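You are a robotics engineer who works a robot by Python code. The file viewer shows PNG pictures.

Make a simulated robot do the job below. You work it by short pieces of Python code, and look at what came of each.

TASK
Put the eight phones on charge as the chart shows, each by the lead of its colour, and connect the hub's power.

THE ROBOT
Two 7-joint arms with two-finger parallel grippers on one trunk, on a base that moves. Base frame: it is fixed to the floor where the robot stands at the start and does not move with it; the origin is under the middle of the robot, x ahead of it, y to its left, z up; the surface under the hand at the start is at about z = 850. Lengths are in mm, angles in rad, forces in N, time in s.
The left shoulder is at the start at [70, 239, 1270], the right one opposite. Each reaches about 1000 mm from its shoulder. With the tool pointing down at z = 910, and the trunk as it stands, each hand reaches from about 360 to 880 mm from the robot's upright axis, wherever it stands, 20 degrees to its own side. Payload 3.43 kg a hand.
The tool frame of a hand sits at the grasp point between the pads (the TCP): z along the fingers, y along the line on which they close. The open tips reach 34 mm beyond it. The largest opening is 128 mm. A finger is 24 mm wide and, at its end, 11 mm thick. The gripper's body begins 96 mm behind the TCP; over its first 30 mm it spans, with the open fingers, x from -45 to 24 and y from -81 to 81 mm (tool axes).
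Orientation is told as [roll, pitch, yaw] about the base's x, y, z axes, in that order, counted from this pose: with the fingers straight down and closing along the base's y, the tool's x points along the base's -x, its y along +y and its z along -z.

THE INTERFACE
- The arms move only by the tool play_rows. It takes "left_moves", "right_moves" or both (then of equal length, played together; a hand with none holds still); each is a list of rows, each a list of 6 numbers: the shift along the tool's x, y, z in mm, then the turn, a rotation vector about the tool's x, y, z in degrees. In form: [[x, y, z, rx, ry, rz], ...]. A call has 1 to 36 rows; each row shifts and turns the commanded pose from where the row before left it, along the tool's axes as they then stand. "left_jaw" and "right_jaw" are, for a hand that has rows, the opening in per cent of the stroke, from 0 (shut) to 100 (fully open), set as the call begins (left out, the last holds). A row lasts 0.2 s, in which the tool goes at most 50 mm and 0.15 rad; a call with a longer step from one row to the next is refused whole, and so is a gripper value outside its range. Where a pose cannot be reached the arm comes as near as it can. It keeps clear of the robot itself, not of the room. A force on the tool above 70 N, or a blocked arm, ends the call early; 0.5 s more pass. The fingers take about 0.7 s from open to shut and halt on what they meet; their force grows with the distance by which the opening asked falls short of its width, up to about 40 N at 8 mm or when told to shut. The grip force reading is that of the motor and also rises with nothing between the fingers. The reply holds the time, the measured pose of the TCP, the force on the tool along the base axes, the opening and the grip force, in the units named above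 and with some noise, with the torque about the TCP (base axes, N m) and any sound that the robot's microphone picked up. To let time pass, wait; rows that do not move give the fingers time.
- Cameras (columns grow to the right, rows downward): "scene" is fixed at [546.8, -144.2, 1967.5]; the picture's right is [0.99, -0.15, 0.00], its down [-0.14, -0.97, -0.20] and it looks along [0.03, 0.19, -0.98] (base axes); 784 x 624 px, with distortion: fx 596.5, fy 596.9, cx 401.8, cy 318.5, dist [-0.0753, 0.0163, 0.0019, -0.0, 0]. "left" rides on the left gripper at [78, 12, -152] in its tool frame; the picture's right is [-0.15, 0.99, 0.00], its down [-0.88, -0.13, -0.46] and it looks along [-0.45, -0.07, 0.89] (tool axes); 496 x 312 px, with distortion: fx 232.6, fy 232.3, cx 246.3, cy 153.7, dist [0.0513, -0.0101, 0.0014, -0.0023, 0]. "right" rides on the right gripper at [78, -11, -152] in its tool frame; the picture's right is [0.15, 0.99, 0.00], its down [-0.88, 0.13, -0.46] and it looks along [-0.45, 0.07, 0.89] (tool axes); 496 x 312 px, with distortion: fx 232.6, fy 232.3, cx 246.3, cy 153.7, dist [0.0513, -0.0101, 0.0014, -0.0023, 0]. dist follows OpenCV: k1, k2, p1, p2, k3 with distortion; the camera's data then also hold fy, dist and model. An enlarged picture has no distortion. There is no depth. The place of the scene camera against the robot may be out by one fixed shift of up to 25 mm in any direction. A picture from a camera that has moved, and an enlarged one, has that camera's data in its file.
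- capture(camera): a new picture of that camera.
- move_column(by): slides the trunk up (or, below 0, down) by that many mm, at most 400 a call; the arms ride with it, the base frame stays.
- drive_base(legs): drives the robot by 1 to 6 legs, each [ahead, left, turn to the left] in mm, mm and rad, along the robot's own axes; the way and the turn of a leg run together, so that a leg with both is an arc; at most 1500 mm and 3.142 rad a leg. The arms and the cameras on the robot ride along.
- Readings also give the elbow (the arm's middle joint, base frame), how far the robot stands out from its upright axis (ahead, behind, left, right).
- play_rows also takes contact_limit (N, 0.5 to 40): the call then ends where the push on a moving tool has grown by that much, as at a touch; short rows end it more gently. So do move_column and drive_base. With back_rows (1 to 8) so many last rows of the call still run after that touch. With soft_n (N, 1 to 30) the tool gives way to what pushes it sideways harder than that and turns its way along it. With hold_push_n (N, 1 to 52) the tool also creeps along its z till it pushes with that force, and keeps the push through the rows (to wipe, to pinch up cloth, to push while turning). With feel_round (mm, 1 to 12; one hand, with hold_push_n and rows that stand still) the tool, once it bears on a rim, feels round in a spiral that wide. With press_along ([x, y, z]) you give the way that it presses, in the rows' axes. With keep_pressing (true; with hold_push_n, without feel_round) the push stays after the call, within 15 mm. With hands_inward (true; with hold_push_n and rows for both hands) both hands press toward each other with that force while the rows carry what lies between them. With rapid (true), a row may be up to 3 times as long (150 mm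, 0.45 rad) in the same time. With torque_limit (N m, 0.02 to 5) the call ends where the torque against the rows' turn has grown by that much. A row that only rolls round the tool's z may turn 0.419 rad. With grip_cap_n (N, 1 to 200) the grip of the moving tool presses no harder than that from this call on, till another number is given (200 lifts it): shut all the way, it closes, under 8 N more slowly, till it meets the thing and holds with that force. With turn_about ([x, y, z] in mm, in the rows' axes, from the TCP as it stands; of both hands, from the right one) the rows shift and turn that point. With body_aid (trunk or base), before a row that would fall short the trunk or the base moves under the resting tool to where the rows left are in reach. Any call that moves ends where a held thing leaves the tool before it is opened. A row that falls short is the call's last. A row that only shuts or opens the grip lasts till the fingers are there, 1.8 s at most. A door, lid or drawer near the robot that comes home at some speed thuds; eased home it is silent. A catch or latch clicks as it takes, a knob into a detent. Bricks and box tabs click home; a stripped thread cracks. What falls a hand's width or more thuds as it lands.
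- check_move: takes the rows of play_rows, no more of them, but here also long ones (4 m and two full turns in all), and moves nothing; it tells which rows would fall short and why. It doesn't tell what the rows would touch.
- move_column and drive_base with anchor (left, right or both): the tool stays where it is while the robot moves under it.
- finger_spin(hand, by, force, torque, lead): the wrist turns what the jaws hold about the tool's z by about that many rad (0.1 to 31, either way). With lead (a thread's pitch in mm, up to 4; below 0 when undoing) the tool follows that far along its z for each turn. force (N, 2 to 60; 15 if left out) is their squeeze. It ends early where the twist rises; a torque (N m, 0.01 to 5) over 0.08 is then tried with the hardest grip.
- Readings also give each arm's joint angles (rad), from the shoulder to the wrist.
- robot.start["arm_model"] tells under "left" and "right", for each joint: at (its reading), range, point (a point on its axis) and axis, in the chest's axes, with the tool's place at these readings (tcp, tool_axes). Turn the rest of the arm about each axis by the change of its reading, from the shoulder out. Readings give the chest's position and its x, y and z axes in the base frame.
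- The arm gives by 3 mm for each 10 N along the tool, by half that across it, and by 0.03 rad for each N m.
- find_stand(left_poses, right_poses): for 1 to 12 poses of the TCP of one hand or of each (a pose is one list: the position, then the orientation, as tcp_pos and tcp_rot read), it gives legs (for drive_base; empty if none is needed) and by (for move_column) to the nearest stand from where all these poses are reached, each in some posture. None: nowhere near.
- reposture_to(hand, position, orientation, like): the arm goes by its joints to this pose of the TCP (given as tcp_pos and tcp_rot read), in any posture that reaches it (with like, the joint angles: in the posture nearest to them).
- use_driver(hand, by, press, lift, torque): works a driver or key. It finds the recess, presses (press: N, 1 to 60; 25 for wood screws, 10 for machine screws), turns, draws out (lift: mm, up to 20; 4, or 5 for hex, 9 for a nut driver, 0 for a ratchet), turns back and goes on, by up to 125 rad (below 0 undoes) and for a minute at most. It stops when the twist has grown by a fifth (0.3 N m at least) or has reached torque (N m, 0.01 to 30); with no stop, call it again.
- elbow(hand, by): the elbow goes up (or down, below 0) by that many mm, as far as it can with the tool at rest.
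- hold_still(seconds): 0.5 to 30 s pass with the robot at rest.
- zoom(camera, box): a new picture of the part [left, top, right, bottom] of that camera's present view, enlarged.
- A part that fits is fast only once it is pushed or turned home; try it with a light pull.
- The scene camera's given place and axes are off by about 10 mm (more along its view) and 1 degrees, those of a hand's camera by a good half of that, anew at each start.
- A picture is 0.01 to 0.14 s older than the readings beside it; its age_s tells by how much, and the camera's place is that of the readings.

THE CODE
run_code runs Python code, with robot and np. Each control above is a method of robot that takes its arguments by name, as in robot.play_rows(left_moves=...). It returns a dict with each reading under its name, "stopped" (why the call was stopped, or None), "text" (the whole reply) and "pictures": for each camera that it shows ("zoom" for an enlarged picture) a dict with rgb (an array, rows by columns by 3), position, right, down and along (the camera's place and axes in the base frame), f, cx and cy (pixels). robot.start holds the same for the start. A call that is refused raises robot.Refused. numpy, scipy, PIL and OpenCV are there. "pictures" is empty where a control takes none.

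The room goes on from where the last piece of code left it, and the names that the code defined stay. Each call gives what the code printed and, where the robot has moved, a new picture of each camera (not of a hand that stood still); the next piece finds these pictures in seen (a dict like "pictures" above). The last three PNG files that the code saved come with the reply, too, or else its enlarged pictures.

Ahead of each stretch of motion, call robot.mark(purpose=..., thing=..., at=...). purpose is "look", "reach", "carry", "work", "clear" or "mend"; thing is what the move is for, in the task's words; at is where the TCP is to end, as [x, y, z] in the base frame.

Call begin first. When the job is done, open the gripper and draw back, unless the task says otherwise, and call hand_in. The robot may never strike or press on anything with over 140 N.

Request:
begin()

```text
The code runs in /workdir/runs/start0.
time_s: 0.0
left_tcp_pos: [510.2, 217.9, 1240.9]
left_tcp_rot: [0.0, 0.002, 0.001]
left_force: [0.6, 0.0, 0.3]
left_moment: [-0.02, 0.0, -0.02]
left_finger_gap: 127.8
left_grip_force: 0.0
left_joint angles: [1.737, 0.738, -1.18, 1.97, 1.899, -1.974, 1.325]
left_elbow: [402.4, 506.0, 1338.6]
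right_tcp_pos: [494.8, -166.6, 1168.9]
right_tcp_rot: [0.0, 0.002, 0.0]
right_force: [-0.2, -0.5, -0.2]
right_moment: [-0.02, 0.02, -0.02]
right_finger_gap: 127.8
right_grip_force: 0.1
right_joint angles: [1.674, 0.679, -1.292, 2.089, -1.328, 1.826, -1.689]
right_elbow: [419.6, -482.9, 1316.1]
trunk travel left (down, up): [-750.0, 190.0]
robot x, y, heading: [-3.8, -3.6, -0.0]
stands out: [559.0, 299.0, 585.0, 561.0]
chest position: [4.9, 0.4, 1269.5]
chest axes: [[1.0, 0.0, -0.0041], [0.0, 1.0, -0.0002], [0.0041, 0.0002, 1.0]]
at 0 s; pictures: scene, right, left
```

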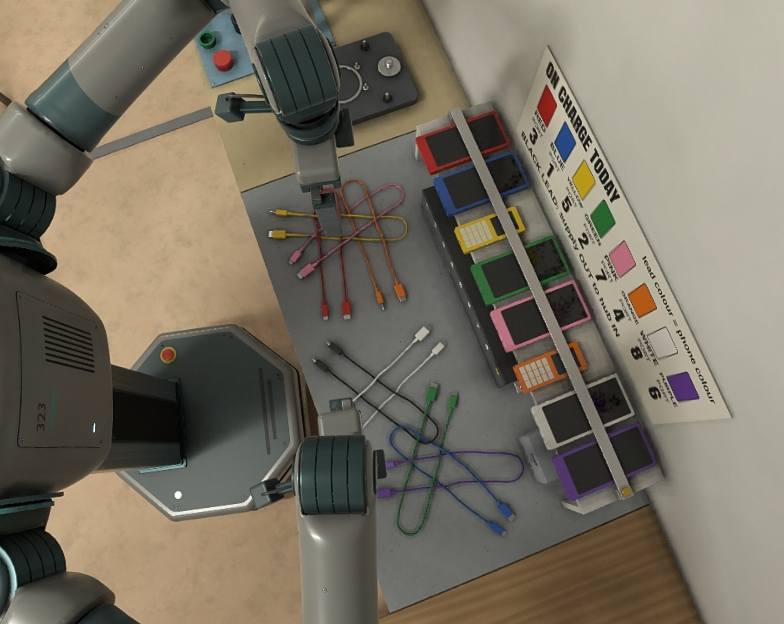

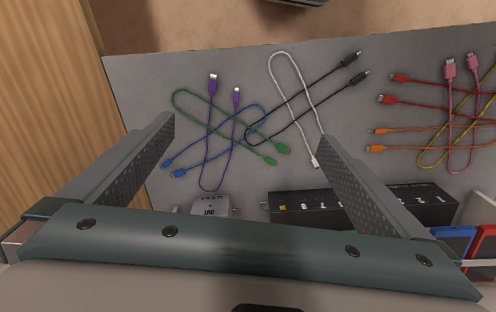

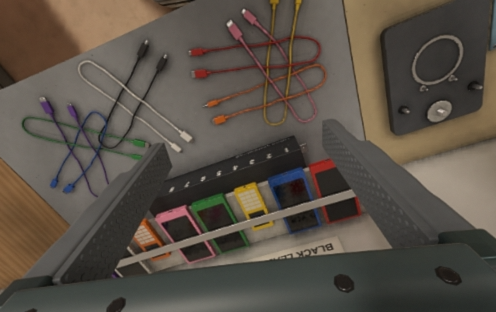

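```python
import numpy as np, cv2, json
from PIL import Image
print(robot.start.keys())
for k,v in robot.start['pictures'].items():
    print(k,{a:(b if a!='rgb' else b.shape) for a,b in v.items()})
print(robot.start['arm_model'])
r=robot.zoom(camera='scene',box=[500,30,760,440]); print(r['text'])
r=robot.zoom(camera='scene',box=[400,160,600,400]); print(r['text'])
r=robot.zoom(camera='scene',box=[480,340,680,520]); print(r['text'])
```

```text
dict_keys(['stopped', 'text', 'time_s', 'left_tcp_pos', 'left_tcp_rot', 'left_force', 'left_moment', 'left_finger_gap', 'left_grip_force', 'left_joint angles', 'left_elbow', 'right_tcp_pos', 'right_tcp_rot', 'right_force', 'right_moment', 'right_finger_gap', 'right_grip_force', 'right_joint angles', 'right_elbow', 'trunk travel left (down, up)', 'robot x, y, heading', 'stands out', 'chest position', 'chest axes', 'pictures', 'arm_model'])
scene {'position': array([ 546.8, -144.2, 1967.5]), 'right': array([ 0.9894, -0.1455,  0.    ]), 'down': array([-0.1427, -0.97  , -0.1968]), 'along': array([ 0.0286,  0.1947, -0.9804]), 'f': 596.5, 'cx': 401.8, 'cy': 318.5, 'fy': 596.9, 'dist': array([-0.0753,  0.0163,  0.0019, -0.    ,  0.    ]), 'model': 'radial', 'age_s': 0.095, 'rgb': (624, 784, 3)}
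right {'position': array([ 418.8, -177.5, 1320.6]), 'right': array([-1.465e-01,  9.892e-01,  5.000e-04]), 'down': array([0.8811, 0.1303, 0.4546]), 'along': array([ 0.4496,  0.0671, -0.8907]), 'f': 232.6, 'cx': 246.3, 'cy': 153.7, 'fy': 232.3, 'dist': array([ 0.0513, -0.0101,  0.0014, -0.0023,  0.    ]), 'model': 'radial', 'age_s': 0.032, 'rgb': (312, 496, 3)}
left {'position': array([ 434.2,  228.6, 1392.3]), 'right': array([ 0.1477,  0.989 , -0.0015]), 'down': array([ 0.8813, -0.1309,  0.4542]), 'along': array([ 0.449 , -0.0685, -0.8909]), 'f': 232.6, 'cx': 246.3, 'cy': 153.7, 'fy': 232.3, 'dist': array([ 0.0513, -0.0101,  0.0014, -0.0023,  0.    ]), 'model': 'radial', 'age_s': 0.03, 'rgb': (312, 496, 3)}
{'left': {'at': [1.73643, 0.7374, -1.17914, 1.97048, 1.89874, -1.97432, 1.32453], 'range': [[-1.15192, 2.96706], [-0.40143, 2.56563], [-2.56563, 2.56563], [0.03491, 2.51327], [-2.86234, 2.86234], [-2.00713, 2.00713], [-3.00197, 3.00197]], 'point': [[64.8, 163.1, 0.7], [64.8, 239.2, 0.7], [158.6, 325.7, 16.8], [395.2, 504.9, 70.0], [447.9, 420.4, 122.4], [498.5, 216.2, 212.6], [498.9, 216.2, 157.6]], 'axis': [[0.0, -1.0, -0.0002], [-0.169, -0.0002, 0.9856], [-0.7296, -0.6724, -0.1252], [0.4091, -0.2824, -0.8677], [-0.221, 0.892, -0.3944], [-0.9699, -0.2433, -0.0069], [-0.0071, 0.0001, 1.0]], 'slides': [False, False, False, False, False, False, False], 'tcp': [500.2, 216.2, -23.4], 'tool_axes': [[-1.0, 0.0006, -0.0071], [0.0006, 1.0, -0.0001], [0.0071, -0.0001, -1.0]]}, 'right': {'at': [1.67307, 0.67911, -1.29102, 2.08968, -1.32785, 1.82579, -1.68878], 'range': [[-1.15192, 2.96706], [-0.40143, 2.56563], [-2.56563, 2.56563], [0.03491, 2.51327], [-2.86234, 2.86234], [-2.00713, 2.00713], [-3.00197, 3.00197]], 'point': [[64.8, -163.5, 0.6], [64.8, -239.6, 0.6], [164.2, -320.4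, 11.2], [414.9, -484.3, 47.0], [458.1, -386.5, 82.1], [483.8, -166.6, 140.1], [484.2, -166.6, 85.1]], 'axis': [[0.0, -1.0, -0.0002], [0.1062, 0.0002, -0.9943], [0.7737, -0.6281, 0.0826], [-0.2745, -0.215, 0.9372], [0.1121, 0.9609, 0.2532], [-0.993, 0.1177, -0.0071], [0.0072, 0.0001, -1.0]], 'slides': [False, False, False, False, False, False, False], 'tcp': [485.5, -166.5, -95.9], 'tool_axes': [[-1.0, 0.0, -0.0072], [0.0, 1.0, 0.0001], [0.0072, 0.0001, -1.0]]}}
1.48 times; it has an f, cx and cy of its own
2.59 times; it has an f, cx and cy of its own
3.42 times; it has an f, cx and cy of its own
at 0 s; pictures: 002_zoom.png, 003_zoom.png, 004_zoom.png
```

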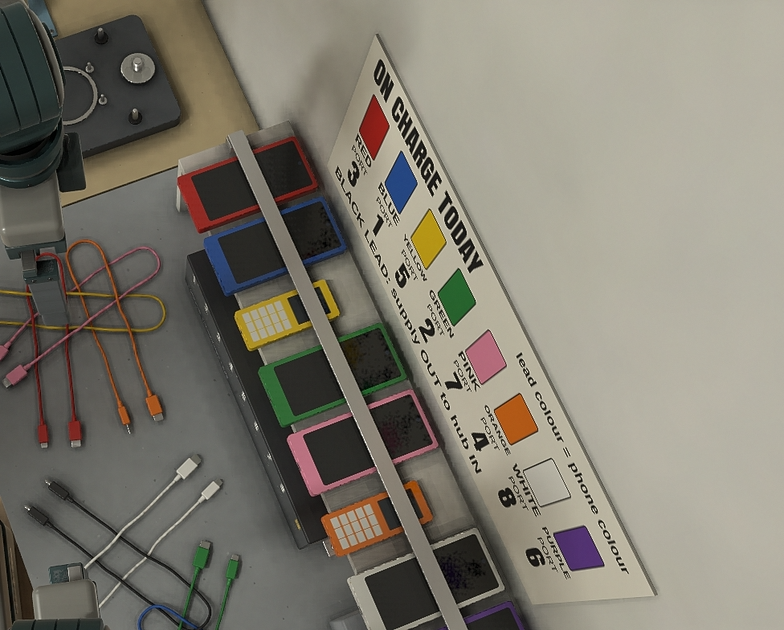

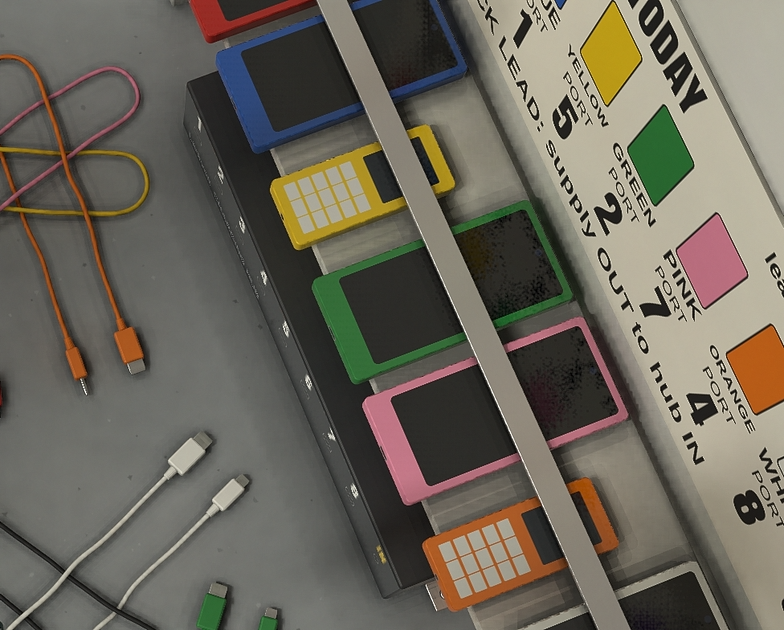

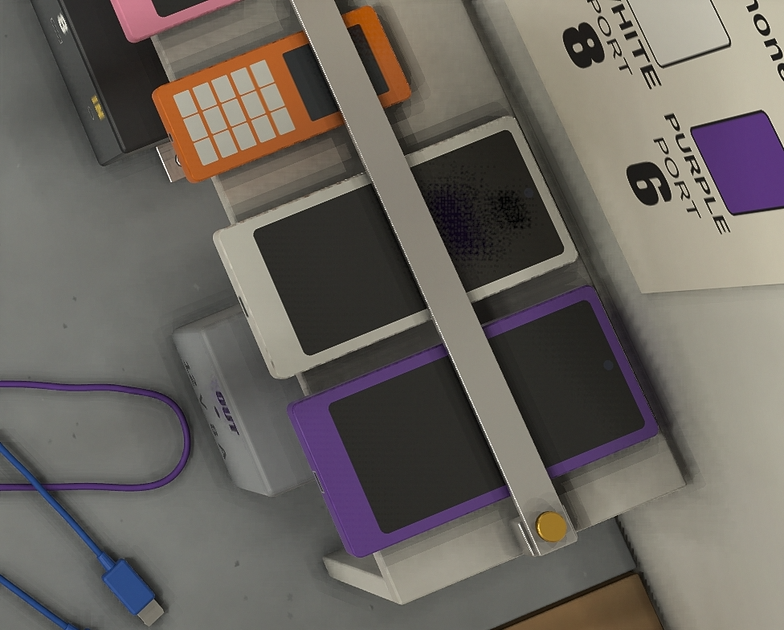

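```python
Z={}
def zoom(cam,box,name=None):
    r=robot.zoom(camera=cam,box=list(box)); p=r['pictures']['zoom']
    if name: Z[name]=p
    return p
zoom('scene',[255,165,425,335],'s1')
zoom('scene',[295,310,475,450],'s2')
zoom('scene',[370,400,540,550],'s3')
```

```text
at 0 s; pictures: 005_zoom.png, 006_zoom.png, 007_zoom.png
```

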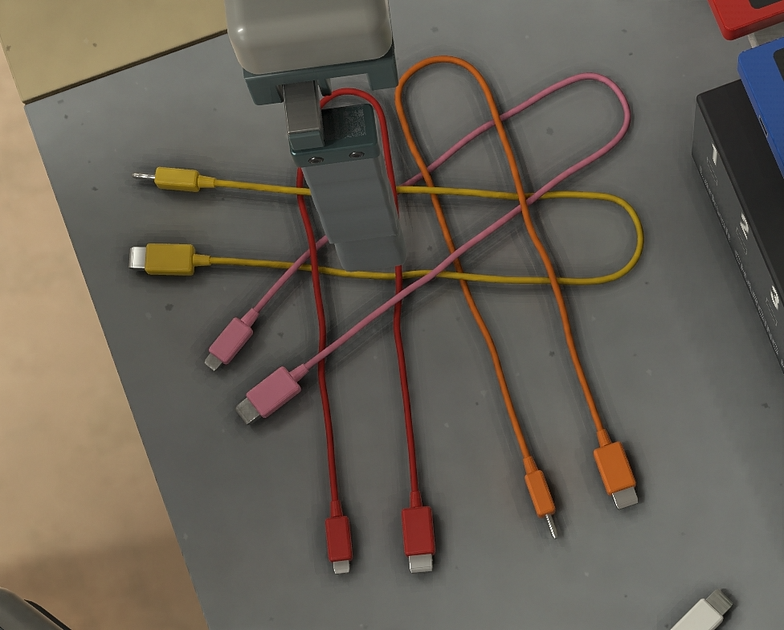

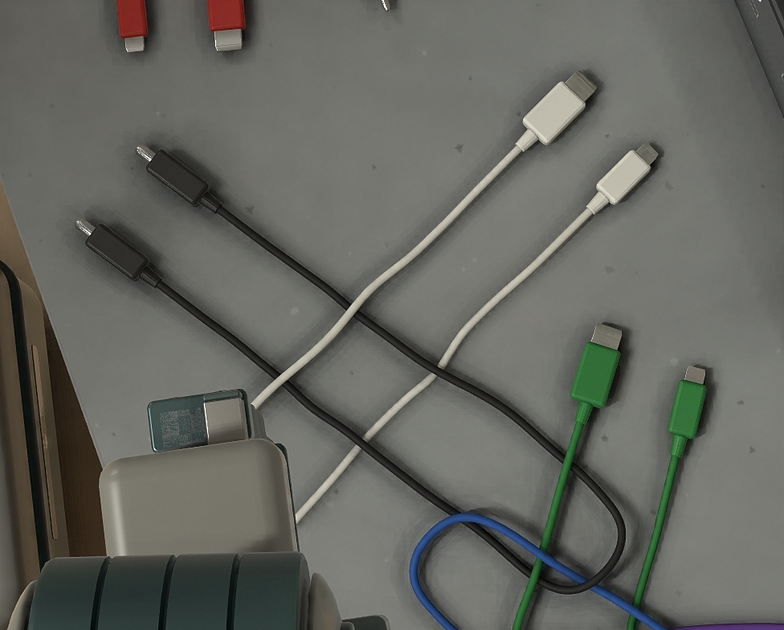

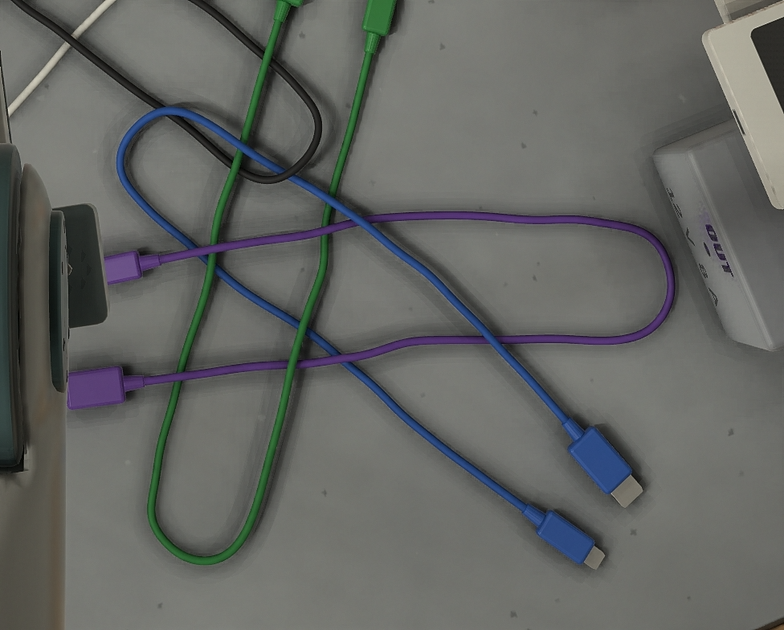

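```python
zoom('right',[255,160,470,260],'r1')
zoom('right',[150,140,290,230],'r2')
zoom('left',[120,120,370,280],'l1')
```

```text
at 0 s; pictures: 008_zoom.png, 009_zoom.png, 010_zoom.png
```

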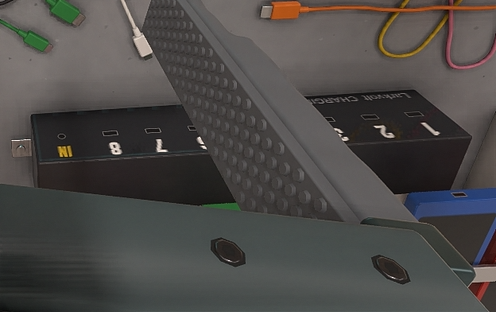

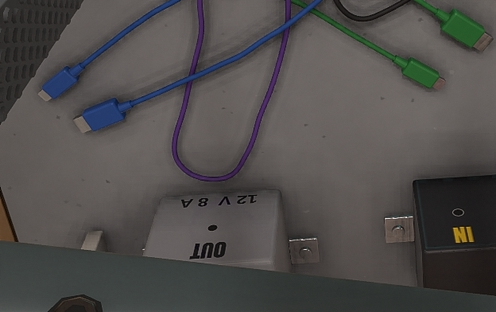

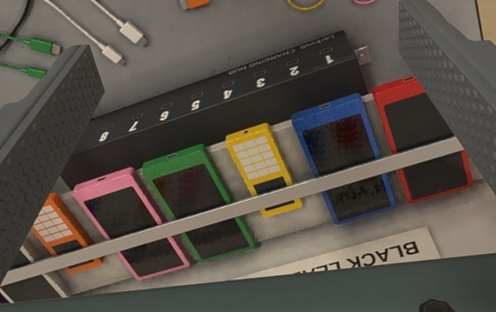

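```python
from scipy.spatial.transform import Rotation as Rot
def camR(p): return np.array([p['right'],p['down'],p['along']]).T  # cam->base
def Kof(p): return np.array([[p['f'],0,p['cx']],[0,p.get('fy',p['f']),p['cy']],[0,0,1.]])
def dist(p): 
    d=p.get('dist',None)
    return np.zeros(5) if d is None else np.array(d,float)
def ray(p,uv):
    n=cv2.undistortPointsIter(np.array([[uv]],float),Kof(p),dist(p),None,None,(cv2.TERM_CRITERIA_COUNT|cv2.TERM_CRITERIA_EPS,50,1e-9))[0,0]
    d=camR(p)@np.array([n[0],n[1],1.]); return np.array(p['position'],float),d/np.linalg.norm(d)
def onz(p,uv,z):
    o,d=ray(p,uv); return o+d*(z-o[2])/d[2]
def proj(p,X):
    X=np.atleast_2d(np.array(X,float)); Xc=(X-p['position'])@camR(p)
    uv,_=cv2.projectPoints(Xc,np.zeros(3),np.zeros(3),Kof(p),dist(p)); return uv[:,0]
def tri(obs):
    A=np.zeros((3,3));b=np.zeros(3)
    for p,uv in obs:
        o,d=ray(p,uv); M=np.eye(3)-np.outer(d,d); A+=M;b+=M@o
    X=np.linalg.solve(A,b)
    return X,[float(np.linalg.norm(np.cross(X-ray(p,uv)[0],ray(p,uv)[1]))) for p,uv in obs]
np.set_printoptions(precision=2,suppress=True,linewidth=160)
print({a:b for a,b in Z['s1'].items() if a!='rgb'})
def tile(imgs,name,cols=3):
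    h=max(i.shape[0] for i in imgs);w=max(i.shape[1] for i in imgs)
    rows=(len(imgs)+cols-1)//cols
    out=np.zeros((rows*h,cols*w,3),np.uint8)
    for k,i in enumerate(imgs):
        out[(k//cols)*h:(k//cols)*h+i.shape[0],(k%cols)*w:(k%cols)*w+i.shape[1]]=i
    Image.fromarray(out).save(name)
a=zoom('scene',[255,195,355,275],'p1')
b=zoom('scene',[310,260,420,340],'p2')
c=zoom('scene',[380,315,480,415],'p3')
```

```text
{'position': array([ 546.8, -144.2, 1967.5]), 'right': array([ 0.99, -0.15,  0.  ]), 'down': array([-0.14, -0.97, -0.2 ]), 'along': array([ 0.03,  0.19, -0.98]), 'f': 2188.8, 'cx': 621.2, 'cy': 569.3, 'age_s': 0.095}
at 0 s; pictures: 011_zoom.png, 012_zoom.png, 013_zoom.png
```

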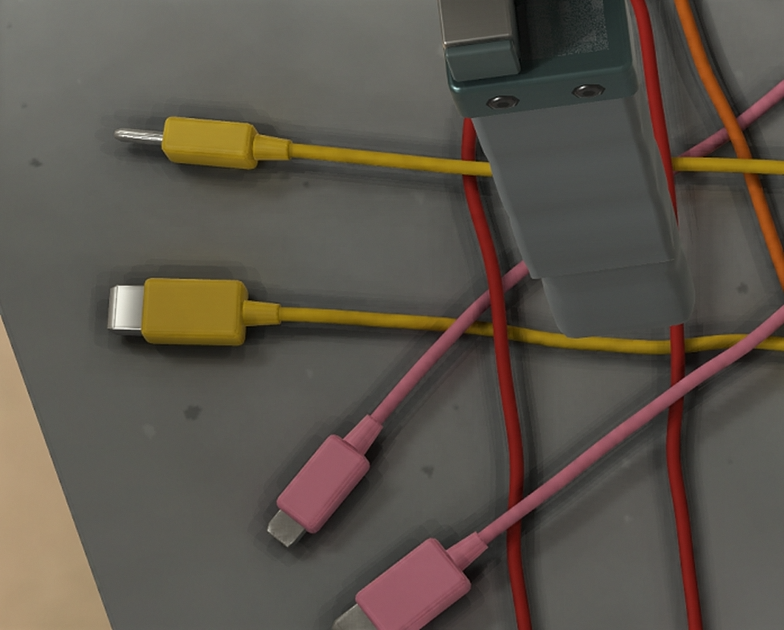

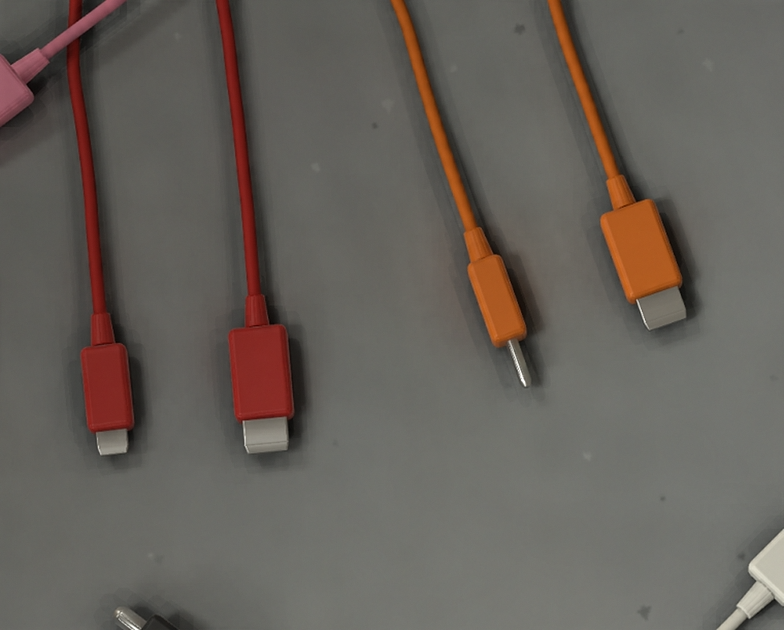

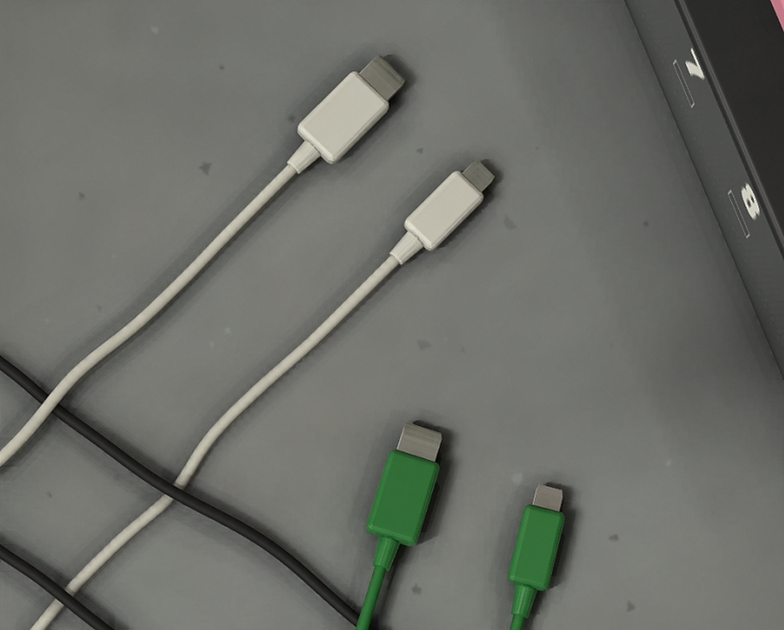

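```python
a=zoom('left',[150,135,250,198],'la')
b=zoom('left',[230,125,345,197],'lb')
c=zoom('left',[125,175,225,238],'lc')
d=zoom('right',[255,180,345,237],'ra')
e=zoom('right',[385,175,496,245],'rb')
f=zoom('right',[165,175,255,232],'rc')
tile([x['rgb'] for x in (a,b,c,d,e,f)],'t.png',2)
a=zoom('scene',[405,170,515,260],'sa')
b=zoom('scene',[435,250,545,340],'sb')
c=zoom('scene',[470,330,580,420],'sc')
tile([x['rgb'] for x in (a,b)],'t2.png',2)
d=zoom('scene',[500,410,610,510],'sd')
tile([x['rgb'] for x in (c,d)],'t3.png',2)
```

```text
at 0 s; pictures: t.png, t2.png, t3.png
```

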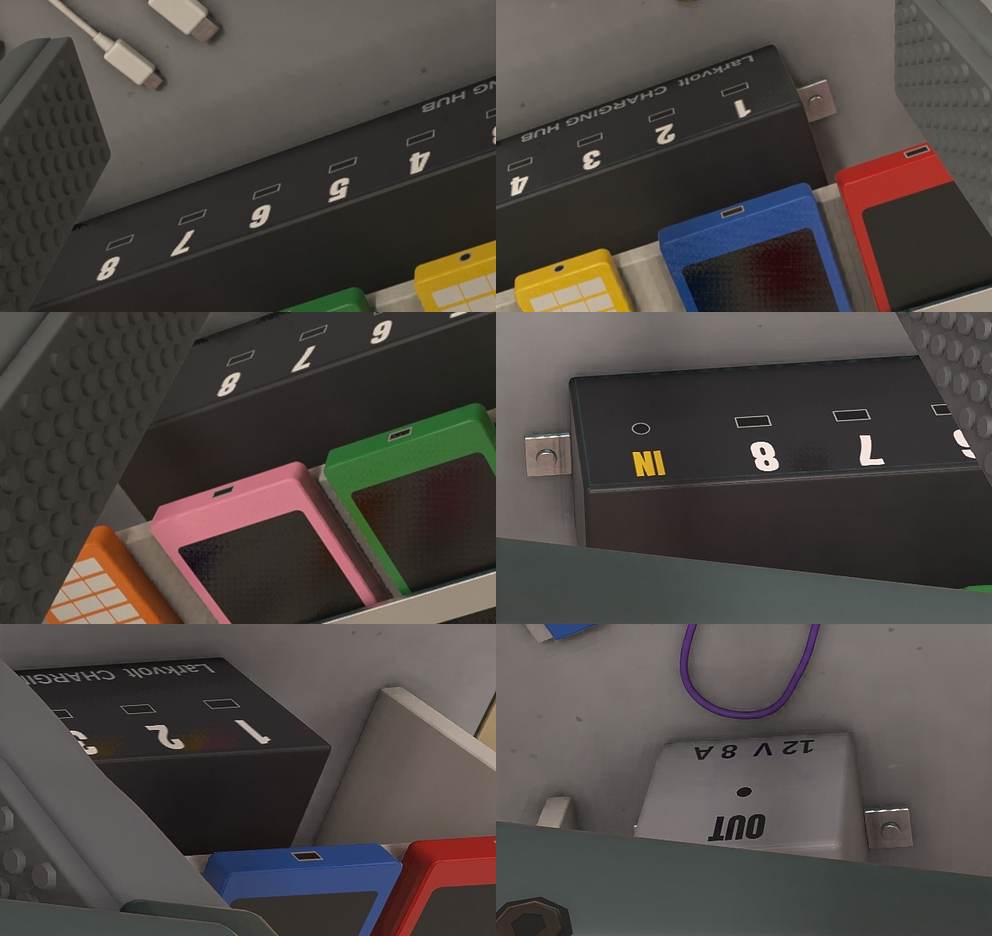

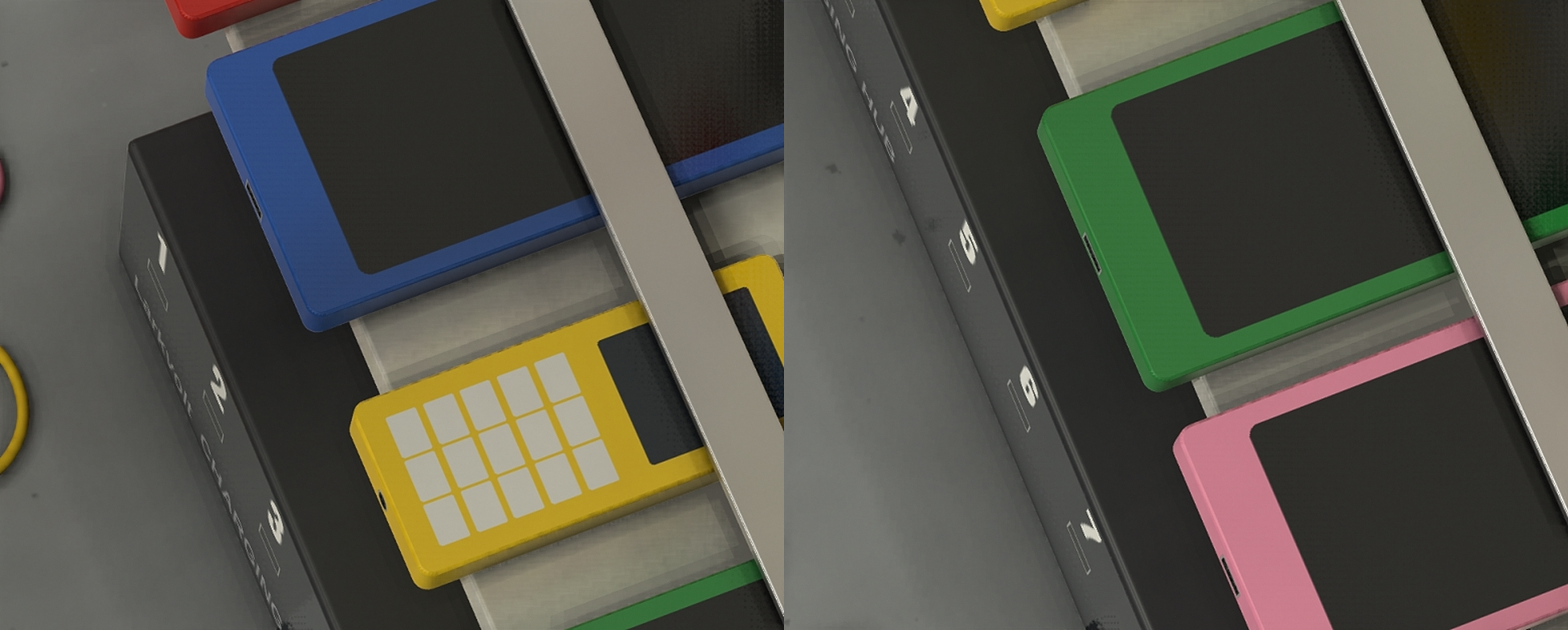

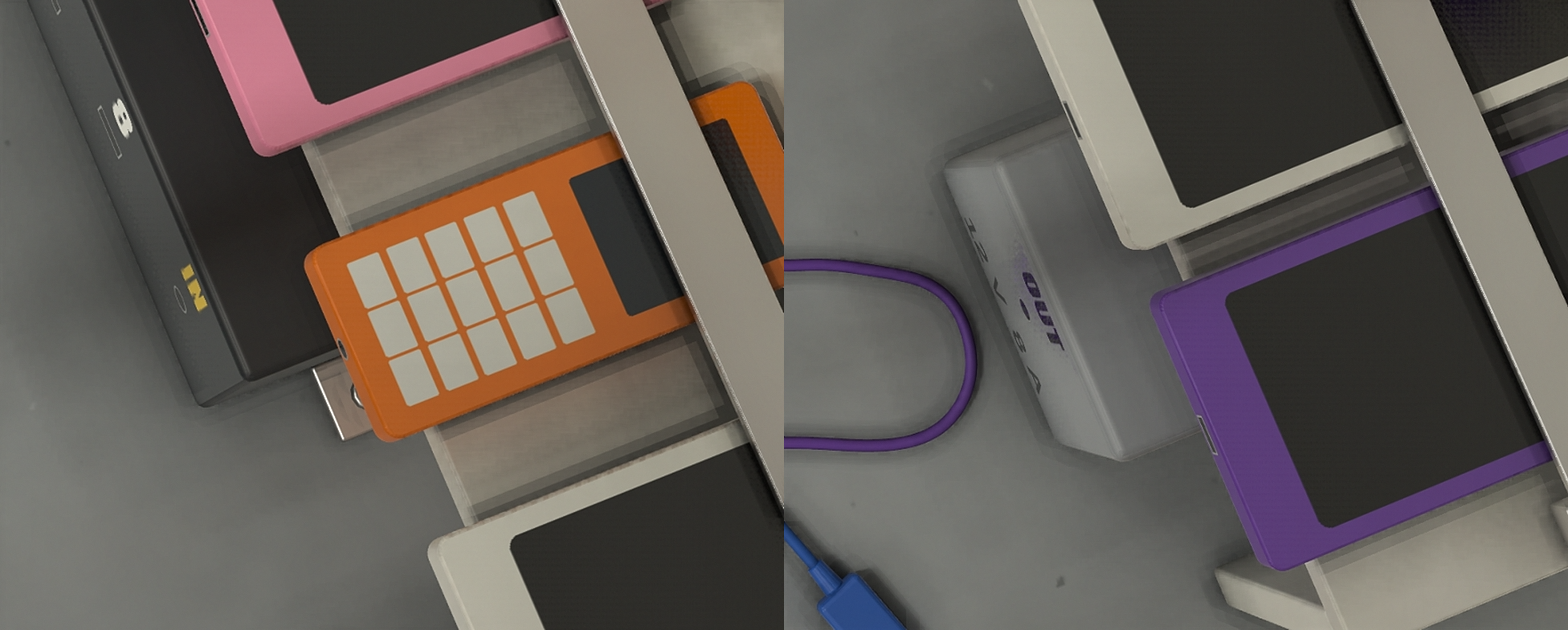

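```python
F={'h8':[('la',(120,243)),('ra',(257,110)),('sc',(109,131))],
'h7':[('la',(192,217)),('ra',(355,103)),('sb',(295,548))],
'h1':[('lb',(238,89)),('rb',(221,80)),('sa',(157,285))],
'h2':[('lb',(166,115)),('rb',(138,85)),('sa',(213,416))],
'IN':[('ra',(145,116)),('sc',(180,299))],
'OUT':[('rc',(248,168)),('sd',(240,309))],
'blue':[('lb',(237,211)),('rb',(306,232)),('sa',(254,201))],
'yellow':[('la',(465,257)),('sa',(382,500))],
'green':[('lc',(400,121)),('sb',(308,254))],
'pink':[('lc',(223,180)),('sb',(446,577))],
'wsmall':[('la',(134,64)),('p3',(443,210))],
'hubFLbottom':[('ra',(74,66)),('sc',(202,404))],
'screw':[('ra',(49,143)),('sc',(365,396))],
}
for k,o in F.items():
    X,e=tri([(Z[n],uv) for n,uv in o]); print(k,X,np.round(e,1))
    if len(o)==3:
        X,e=tri([(Z[n],uv) for n,uv in o[:2]]); print('   hands only',X,np.round(e,1))
        X,e=tri([(Z[n],uv) for n,uv in o[1:]]); print('   r+s',X,np.round(e,1))
```

```text
h8 [727.36  -5.19 903.86] [11.9  2.1 10.2]
   hands only [738.71  -2.95 894.83] [5.2 5.2]
   r+s [716.24 -11.97 916.44] [0.5 0.5]
h7 [718.68  34.36 902.43] [11.7  2.2 10.2]
   hands only [729.86  37.31 893.37] [4.9 4.9]
   r+s [708.01  26.66 914.92] [1.1 1.1]
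h1 [665.22 274.92 898.27] [11.9  4.2 11.5]
   hands only [677.79 284.73 885.55] [3.3 3.3]
   r+s [657.24 262.23 908.68] [4.4 4.4]
h2 [674.54 235.2  898.37] [12.2  3.7 11.6]
   hands only [686.98 243.66 886.39] [3.8 3.8]
   r+s [665.83 222.87 909.55] [3.9 3.9]
IN [726.29 -56.02 916.07] [0.6 0.6]
OUT [ 762.89 -210.25  914.1 ] [3.5 3.5]
blue [684.28 259.73 985.89] [12.8  4.9 11.5]
   hands only [698.47 269.7  974.55] [4.2 4.2]
   r+s [676.44 248.57 991.77] [4.5 4.5]
yellow [697.78 175.67 999.91] [11. 11.]
green [718.12  92.95 997.02] [10.9 10.9]
pink [737.74   9.59 997.03] [11.1 11.1]
wsmall [647.45  14.66 866.7 ] [11.5 11.5]
hubFLbottom [733.55 -80.45 878.16] [0.9 0.9]
screw [776.05 -84.05 878.11] [1.5 1.5]
at 0 s; pictures: none, as the robot has not moved
```

```python
a=zoom('left',[225,25,345,135],'lx')
b=zoom('right',[400,70,496,180],'rx')
c=zoom('right',[165,75,275,150],'ry')
d=zoom('right',[235,45,345,150],'rz')
tile([cv2.resize(x['rgb'],None,fx=1.5,fy=1.5,interpolation=cv2.INTER_CUBIC) for x in (a,b,c,d)],'t.png',2)
a=zoom('scene',[305,175,415,255],'sx')
b=zoom('scene',[380,415,490,505],'sy')
Image.fromarray(a['rgb']).save('t2.png');Image.fromarray(b['rgb']).save('t3.png')
```

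```text
at 0 s; pictures: t.png, t2.png, t3.png
```

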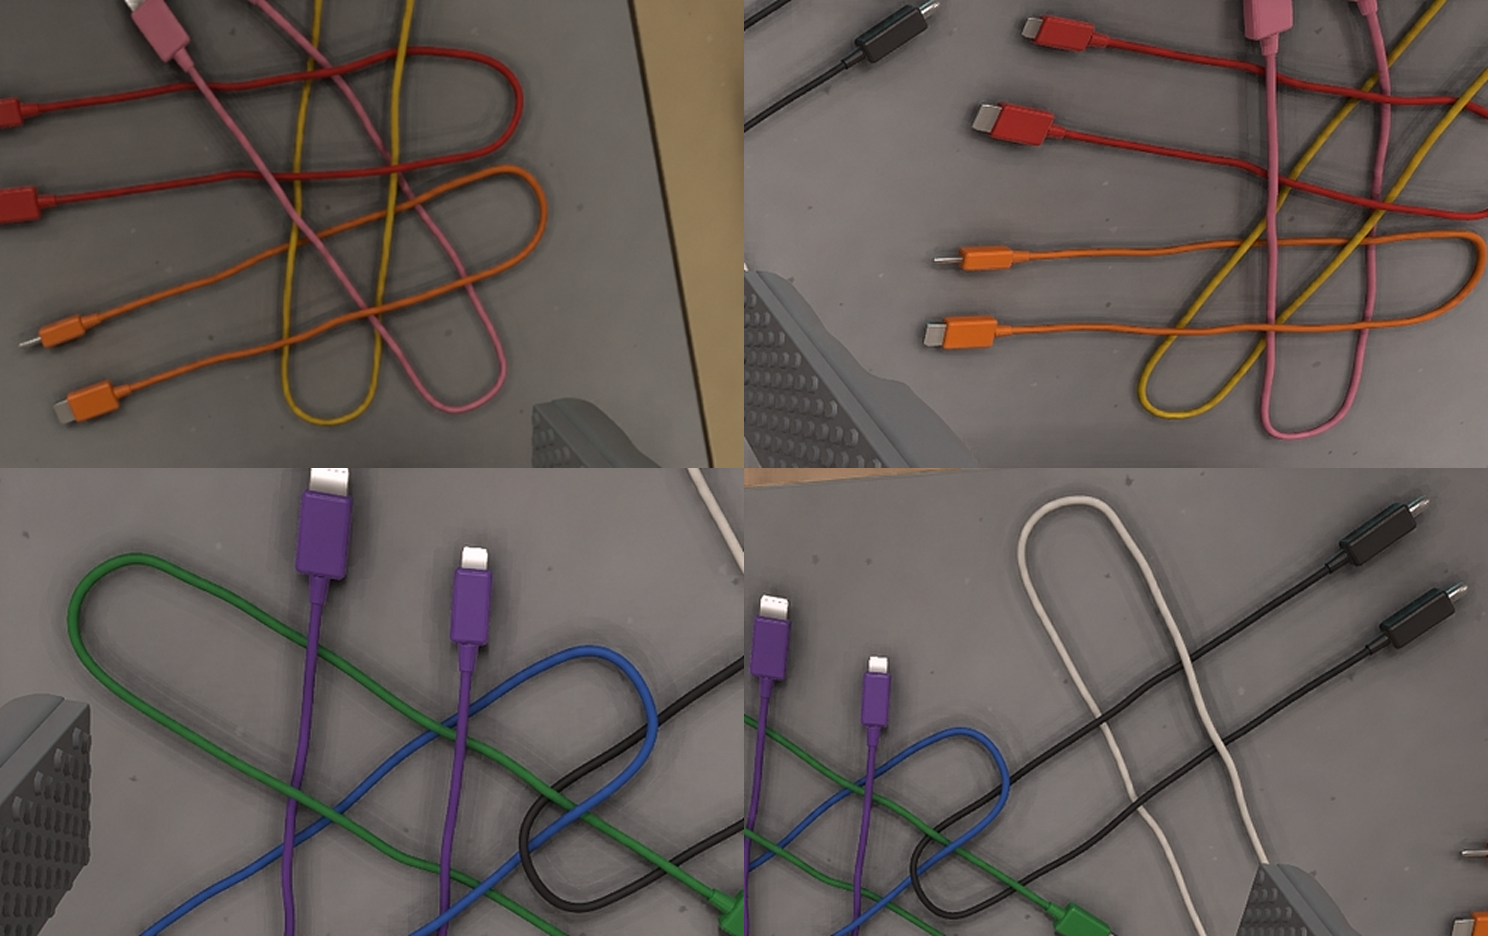

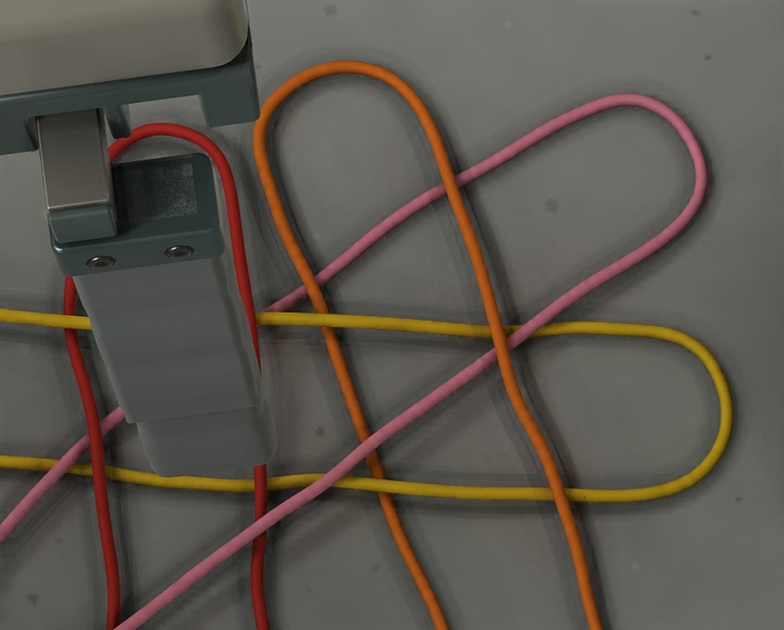

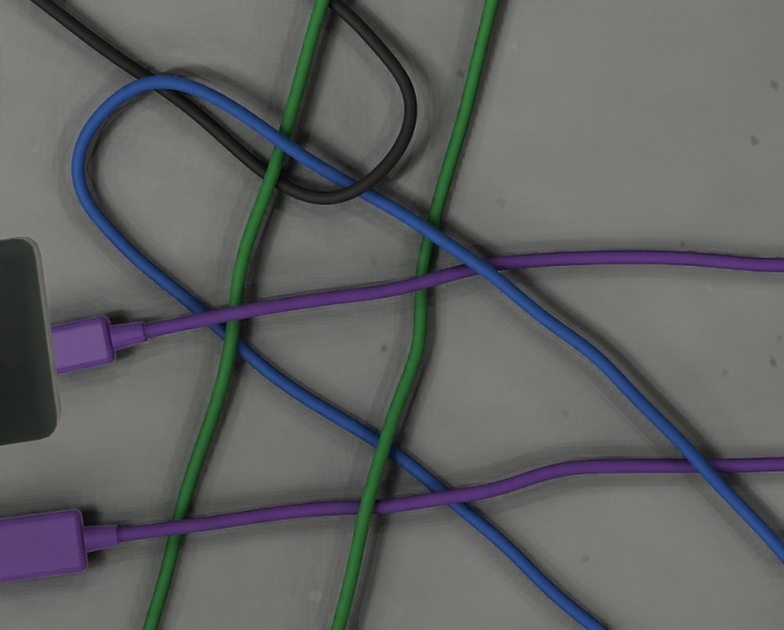

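```python
np.set_printoptions(precision=4,suppress=True,linewidth=160)
for i in range(4):
    r=robot.capture(camera='left'); p=r['pictures']['left']
    print(p['position'],p['along'],p['right'],p['age_s'])
print(r.keys()); print(r['text'])
for k in ['la','lb','lc','lx']: print(Z[k]['position'],Z[k]['along'],Z[k]['f'],Z[k]['cx'],Z[k]['cy'])
a=zoom('left',[110,130,200,220],'lf1')
b=zoom('left',[300,105,390,195],'lf2')
c=zoom('right',[120,100,210,190],'rf1')
d=zoom('right',[300,120,390,210],'rf2')
tile([cv2.resize(x['rgb'],None,fx=1.5,fy=1.5,interpolation=cv2.INTER_CUBIC) for x in (a,b,c,d)],'t.png',2)
print(a['f'],a['cx'],a['cy'],a['rgb'].shape)
import inspect
print([m for m in dir(robot) if not m.startswith('_')])
```

```text
[ 434.2  228.6 1392.3] [ 0.449  -0.0685 -0.8909] [ 0.1477  0.989  -0.0015] 0.03
[ 434.2  228.6 1392.3] [ 0.449  -0.0685 -0.8909] [ 0.1477  0.989  -0.0015] 0.03
[ 434.2  228.6 1392.3] [ 0.449  -0.0685 -0.8909] [ 0.1477  0.989  -0.0015] 0.03
[ 434.2  228.6 1392.3] [ 0.449  -0.0685 -0.8909] [ 0.1477  0.989  -0.0015] 0.03
dict_keys(['stopped', 'text', 'taken', 'pictures'])
taken
[ 434.2  228.6 1392.3] [ 0.449  -0.0685 -0.8909] 1150.9 474.2 92.5
[ 434.2  228.6 1392.3] [ 0.449  -0.0685 -0.8909] 1007.0 70.9 124.3
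[ 434.2  228.6 1392.3] [ 0.449  -0.0685 -0.8909] 1155.3 596.3 -104.1
[ 434.2  228.6 1392.3] [ 0.449  -0.0685 -0.8909] 667.0 137.6 364.9
810.0 560.4 82.2 (312, 496, 3)
['Refused', 'start']
at 0 s; pictures: t.png
```

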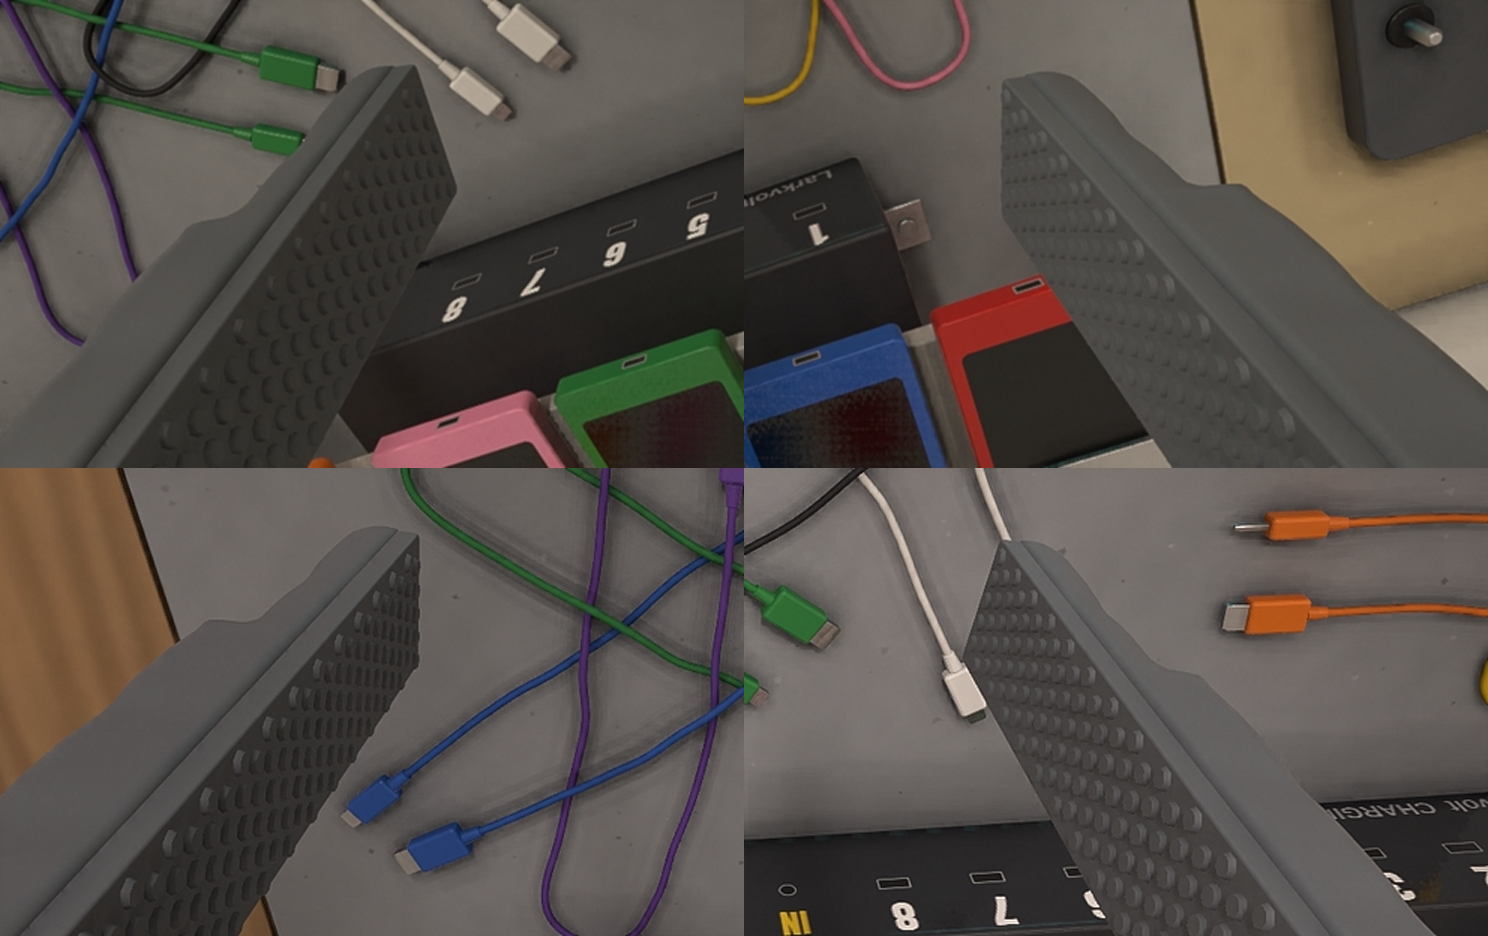

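```python
np.set_printoptions(precision=2,suppress=True,linewidth=160)
R0=np.diag([-1.,1,-1])
def toolR(rot): return Rot.from_euler('xyz',rot).as_matrix()@R0
S=robot.start
def pose(r,h): return np.array(r[h+'_tcp_pos'],float),toolR(r[h+'_tcp_rot'])
for h,items in [('left',[('lf1',(415,66),-1),('lf1',(457,189),-1),('lf2',(258,79),1),('lf2',(258,217),1)]),('right',[('rf1',(419,67),-1),('rf1',(419,192),-1),('rf2',(257,73),1),('rf2',(221,187),1)])]:
    t,R=pose(S,h)
    p=S['pictures'][h]
    print(h,'cam in tool',R.T@(p['position']-t)); 
    with np.printoptions(precision=4): print(R.T@camR(p))
    for n,uv,s in items:
        o,d=ray(Z[n],(np.array(uv)+0.5)/1.5-0.5); o=R.T@(o-t); d=R.T@d
        print(n,'on y',o+d*(s*63.9-o[1])/d[1],'on z',o+d*(34-o[2])/d[2])
```

```text
left cam in tool [  76.29   10.78 -151.25]
[[-0.1487 -0.8803 -0.4507]
 [ 0.9889 -0.1318 -0.0689]
 [ 0.0012 -0.456   0.89  ]]
lf1 on y [ 11.17 -63.9   15.  ] on z [  3.73 -72.44  34.  ]
lf1 on y [-10.44 -63.9   15.05] on z [-20.32 -72.41  34.  ]
lf2 on y [ 3.56 63.9  35.42] on z [ 4.11 63.5  34.  ]
lf2 on y [-21.43  63.9   35.58] on z [-20.6   63.45  34.  ]
right cam in tool [  76.3   -10.9  -151.55]
[[ 0.1465 -0.8802 -0.4514]
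 [ 0.9892  0.1303  0.0671]
 [-0.0002 -0.4564  0.8898]]
rf1 on y [  6.08 -63.9   47.55] on z [ 10.86 -60.29  34.  ]
rf1 on y [-17.47 -63.9   48.29] on z [-10.76 -60.11  34.  ]
rf2 on y [11.03 63.9  32.44] on z [10.47 64.53 34.  ]
rf2 on y [-10.18  63.9   32.28] on z [-10.99  64.6   34.  ]
at 0 s; pictures: none, as the robot has not moved
```

```python
import time
def ortho(p,o,ex,ey,w,h,res,mask=False):
    # image whose column runs along ex, row along ey; o is the centre
    nx,ny=int(w/res),int(h/res)
    gx,gy=np.meshgrid((np.arange(nx)-(nx-1)/2)*res,(np.arange(ny)-(ny-1)/2)*res)
    X=np.array(o)[None,None]+gx[...,None]*np.array(ex)+gy[...,None]*np.array(ey)
    Xc=(X-p['position'])@camR(p)
    x=Xc[...,0]/Xc[...,2];y=Xc[...,1]/Xc[...,2]
    k1,k2,p1,p2,k3=dist(p); r2=x*x+y*y; s=1+k1*r2+k2*r2*r2
    xd=x*s+2*p1*x*y+p2*(r2+2*x*x); yd=y*s+p1*(r2+2*y*y)+2*p2*x*y
    u=(p['f']*xd+p['cx']).astype(np.float32);v=(p.get('fy',p['f'])*yd+p['cy']).astype(np.float32)
    im=cv2.remap(p['rgb'],u,v,cv2.INTER_CUBIC,borderValue=0)
    m=(u>=1)&(v>=1)&(u<=p['rgb'].shape[1]-2)&(v<=p['rgb'].shape[0]-2)&(Xc[...,2]>0)
    return (im,m) if mask else im
def tiles(cam,box,n):
    l,t,r,b=box; W,H=(784,624) if cam=='scene' else (496,312)
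    w,h=W/n,H/n
    nx=int(np.ceil((r-l)/(w*0.92)));ny=int(np.ceil((b-t)/(h*0.92)))
    xs=np.linspace(l,r-w,nx) if nx>1 else [max(0,min(W-w,(l+r-w)/2))]
    ys=np.linspace(t,b-h,ny) if ny>1 else [max(0,min(H-h,(t+b-h)/2))]
    return [zoom(cam,[int(x),int(y),int(x+w),int(y+h)]) for y in ys for x in xs]
t0=time.time()
V={}
V['S0']=dict(cam='scene',pics=tiles('scene',[240,90,690,620],5))
print(time.time()-t0,len(V['S0']['pics']))
V['L0']=dict(cam='left',pics=tiles('left',[0,0,496,290],4),pose=pose(S,'left'))
print(time.time()-t0,len(V['L0']['pics']))
V['R0']=dict(cam='right',pics=tiles('right',[100,20,496,280],4),pose=pose(S,'right'))
print(time.time()-t0,len(V['R0']['pics']))
def mosaic(pics,o,ex,ey,w,h,res):
    out=None
    for p in pics:
        im,m=ortho(p,o,ex,ey,w,h,res,True)
        if out is None: out=np.zeros_like(im); M=np.zeros_like(m)
        out[m]=im[m]; M|=m
    return out
for k in V:
    Image.fromarray(mosaic(V[k]['pics'],[600,-50,860],[0,-1,0],[-1,0,0],960,600,0.7)).save(k+'.png')
```

```text
33.91104984283447 20
50.185455560684204 25
58.099364280700684 16
at 0 s; pictures: S0.png, L0.png, R0.png
```

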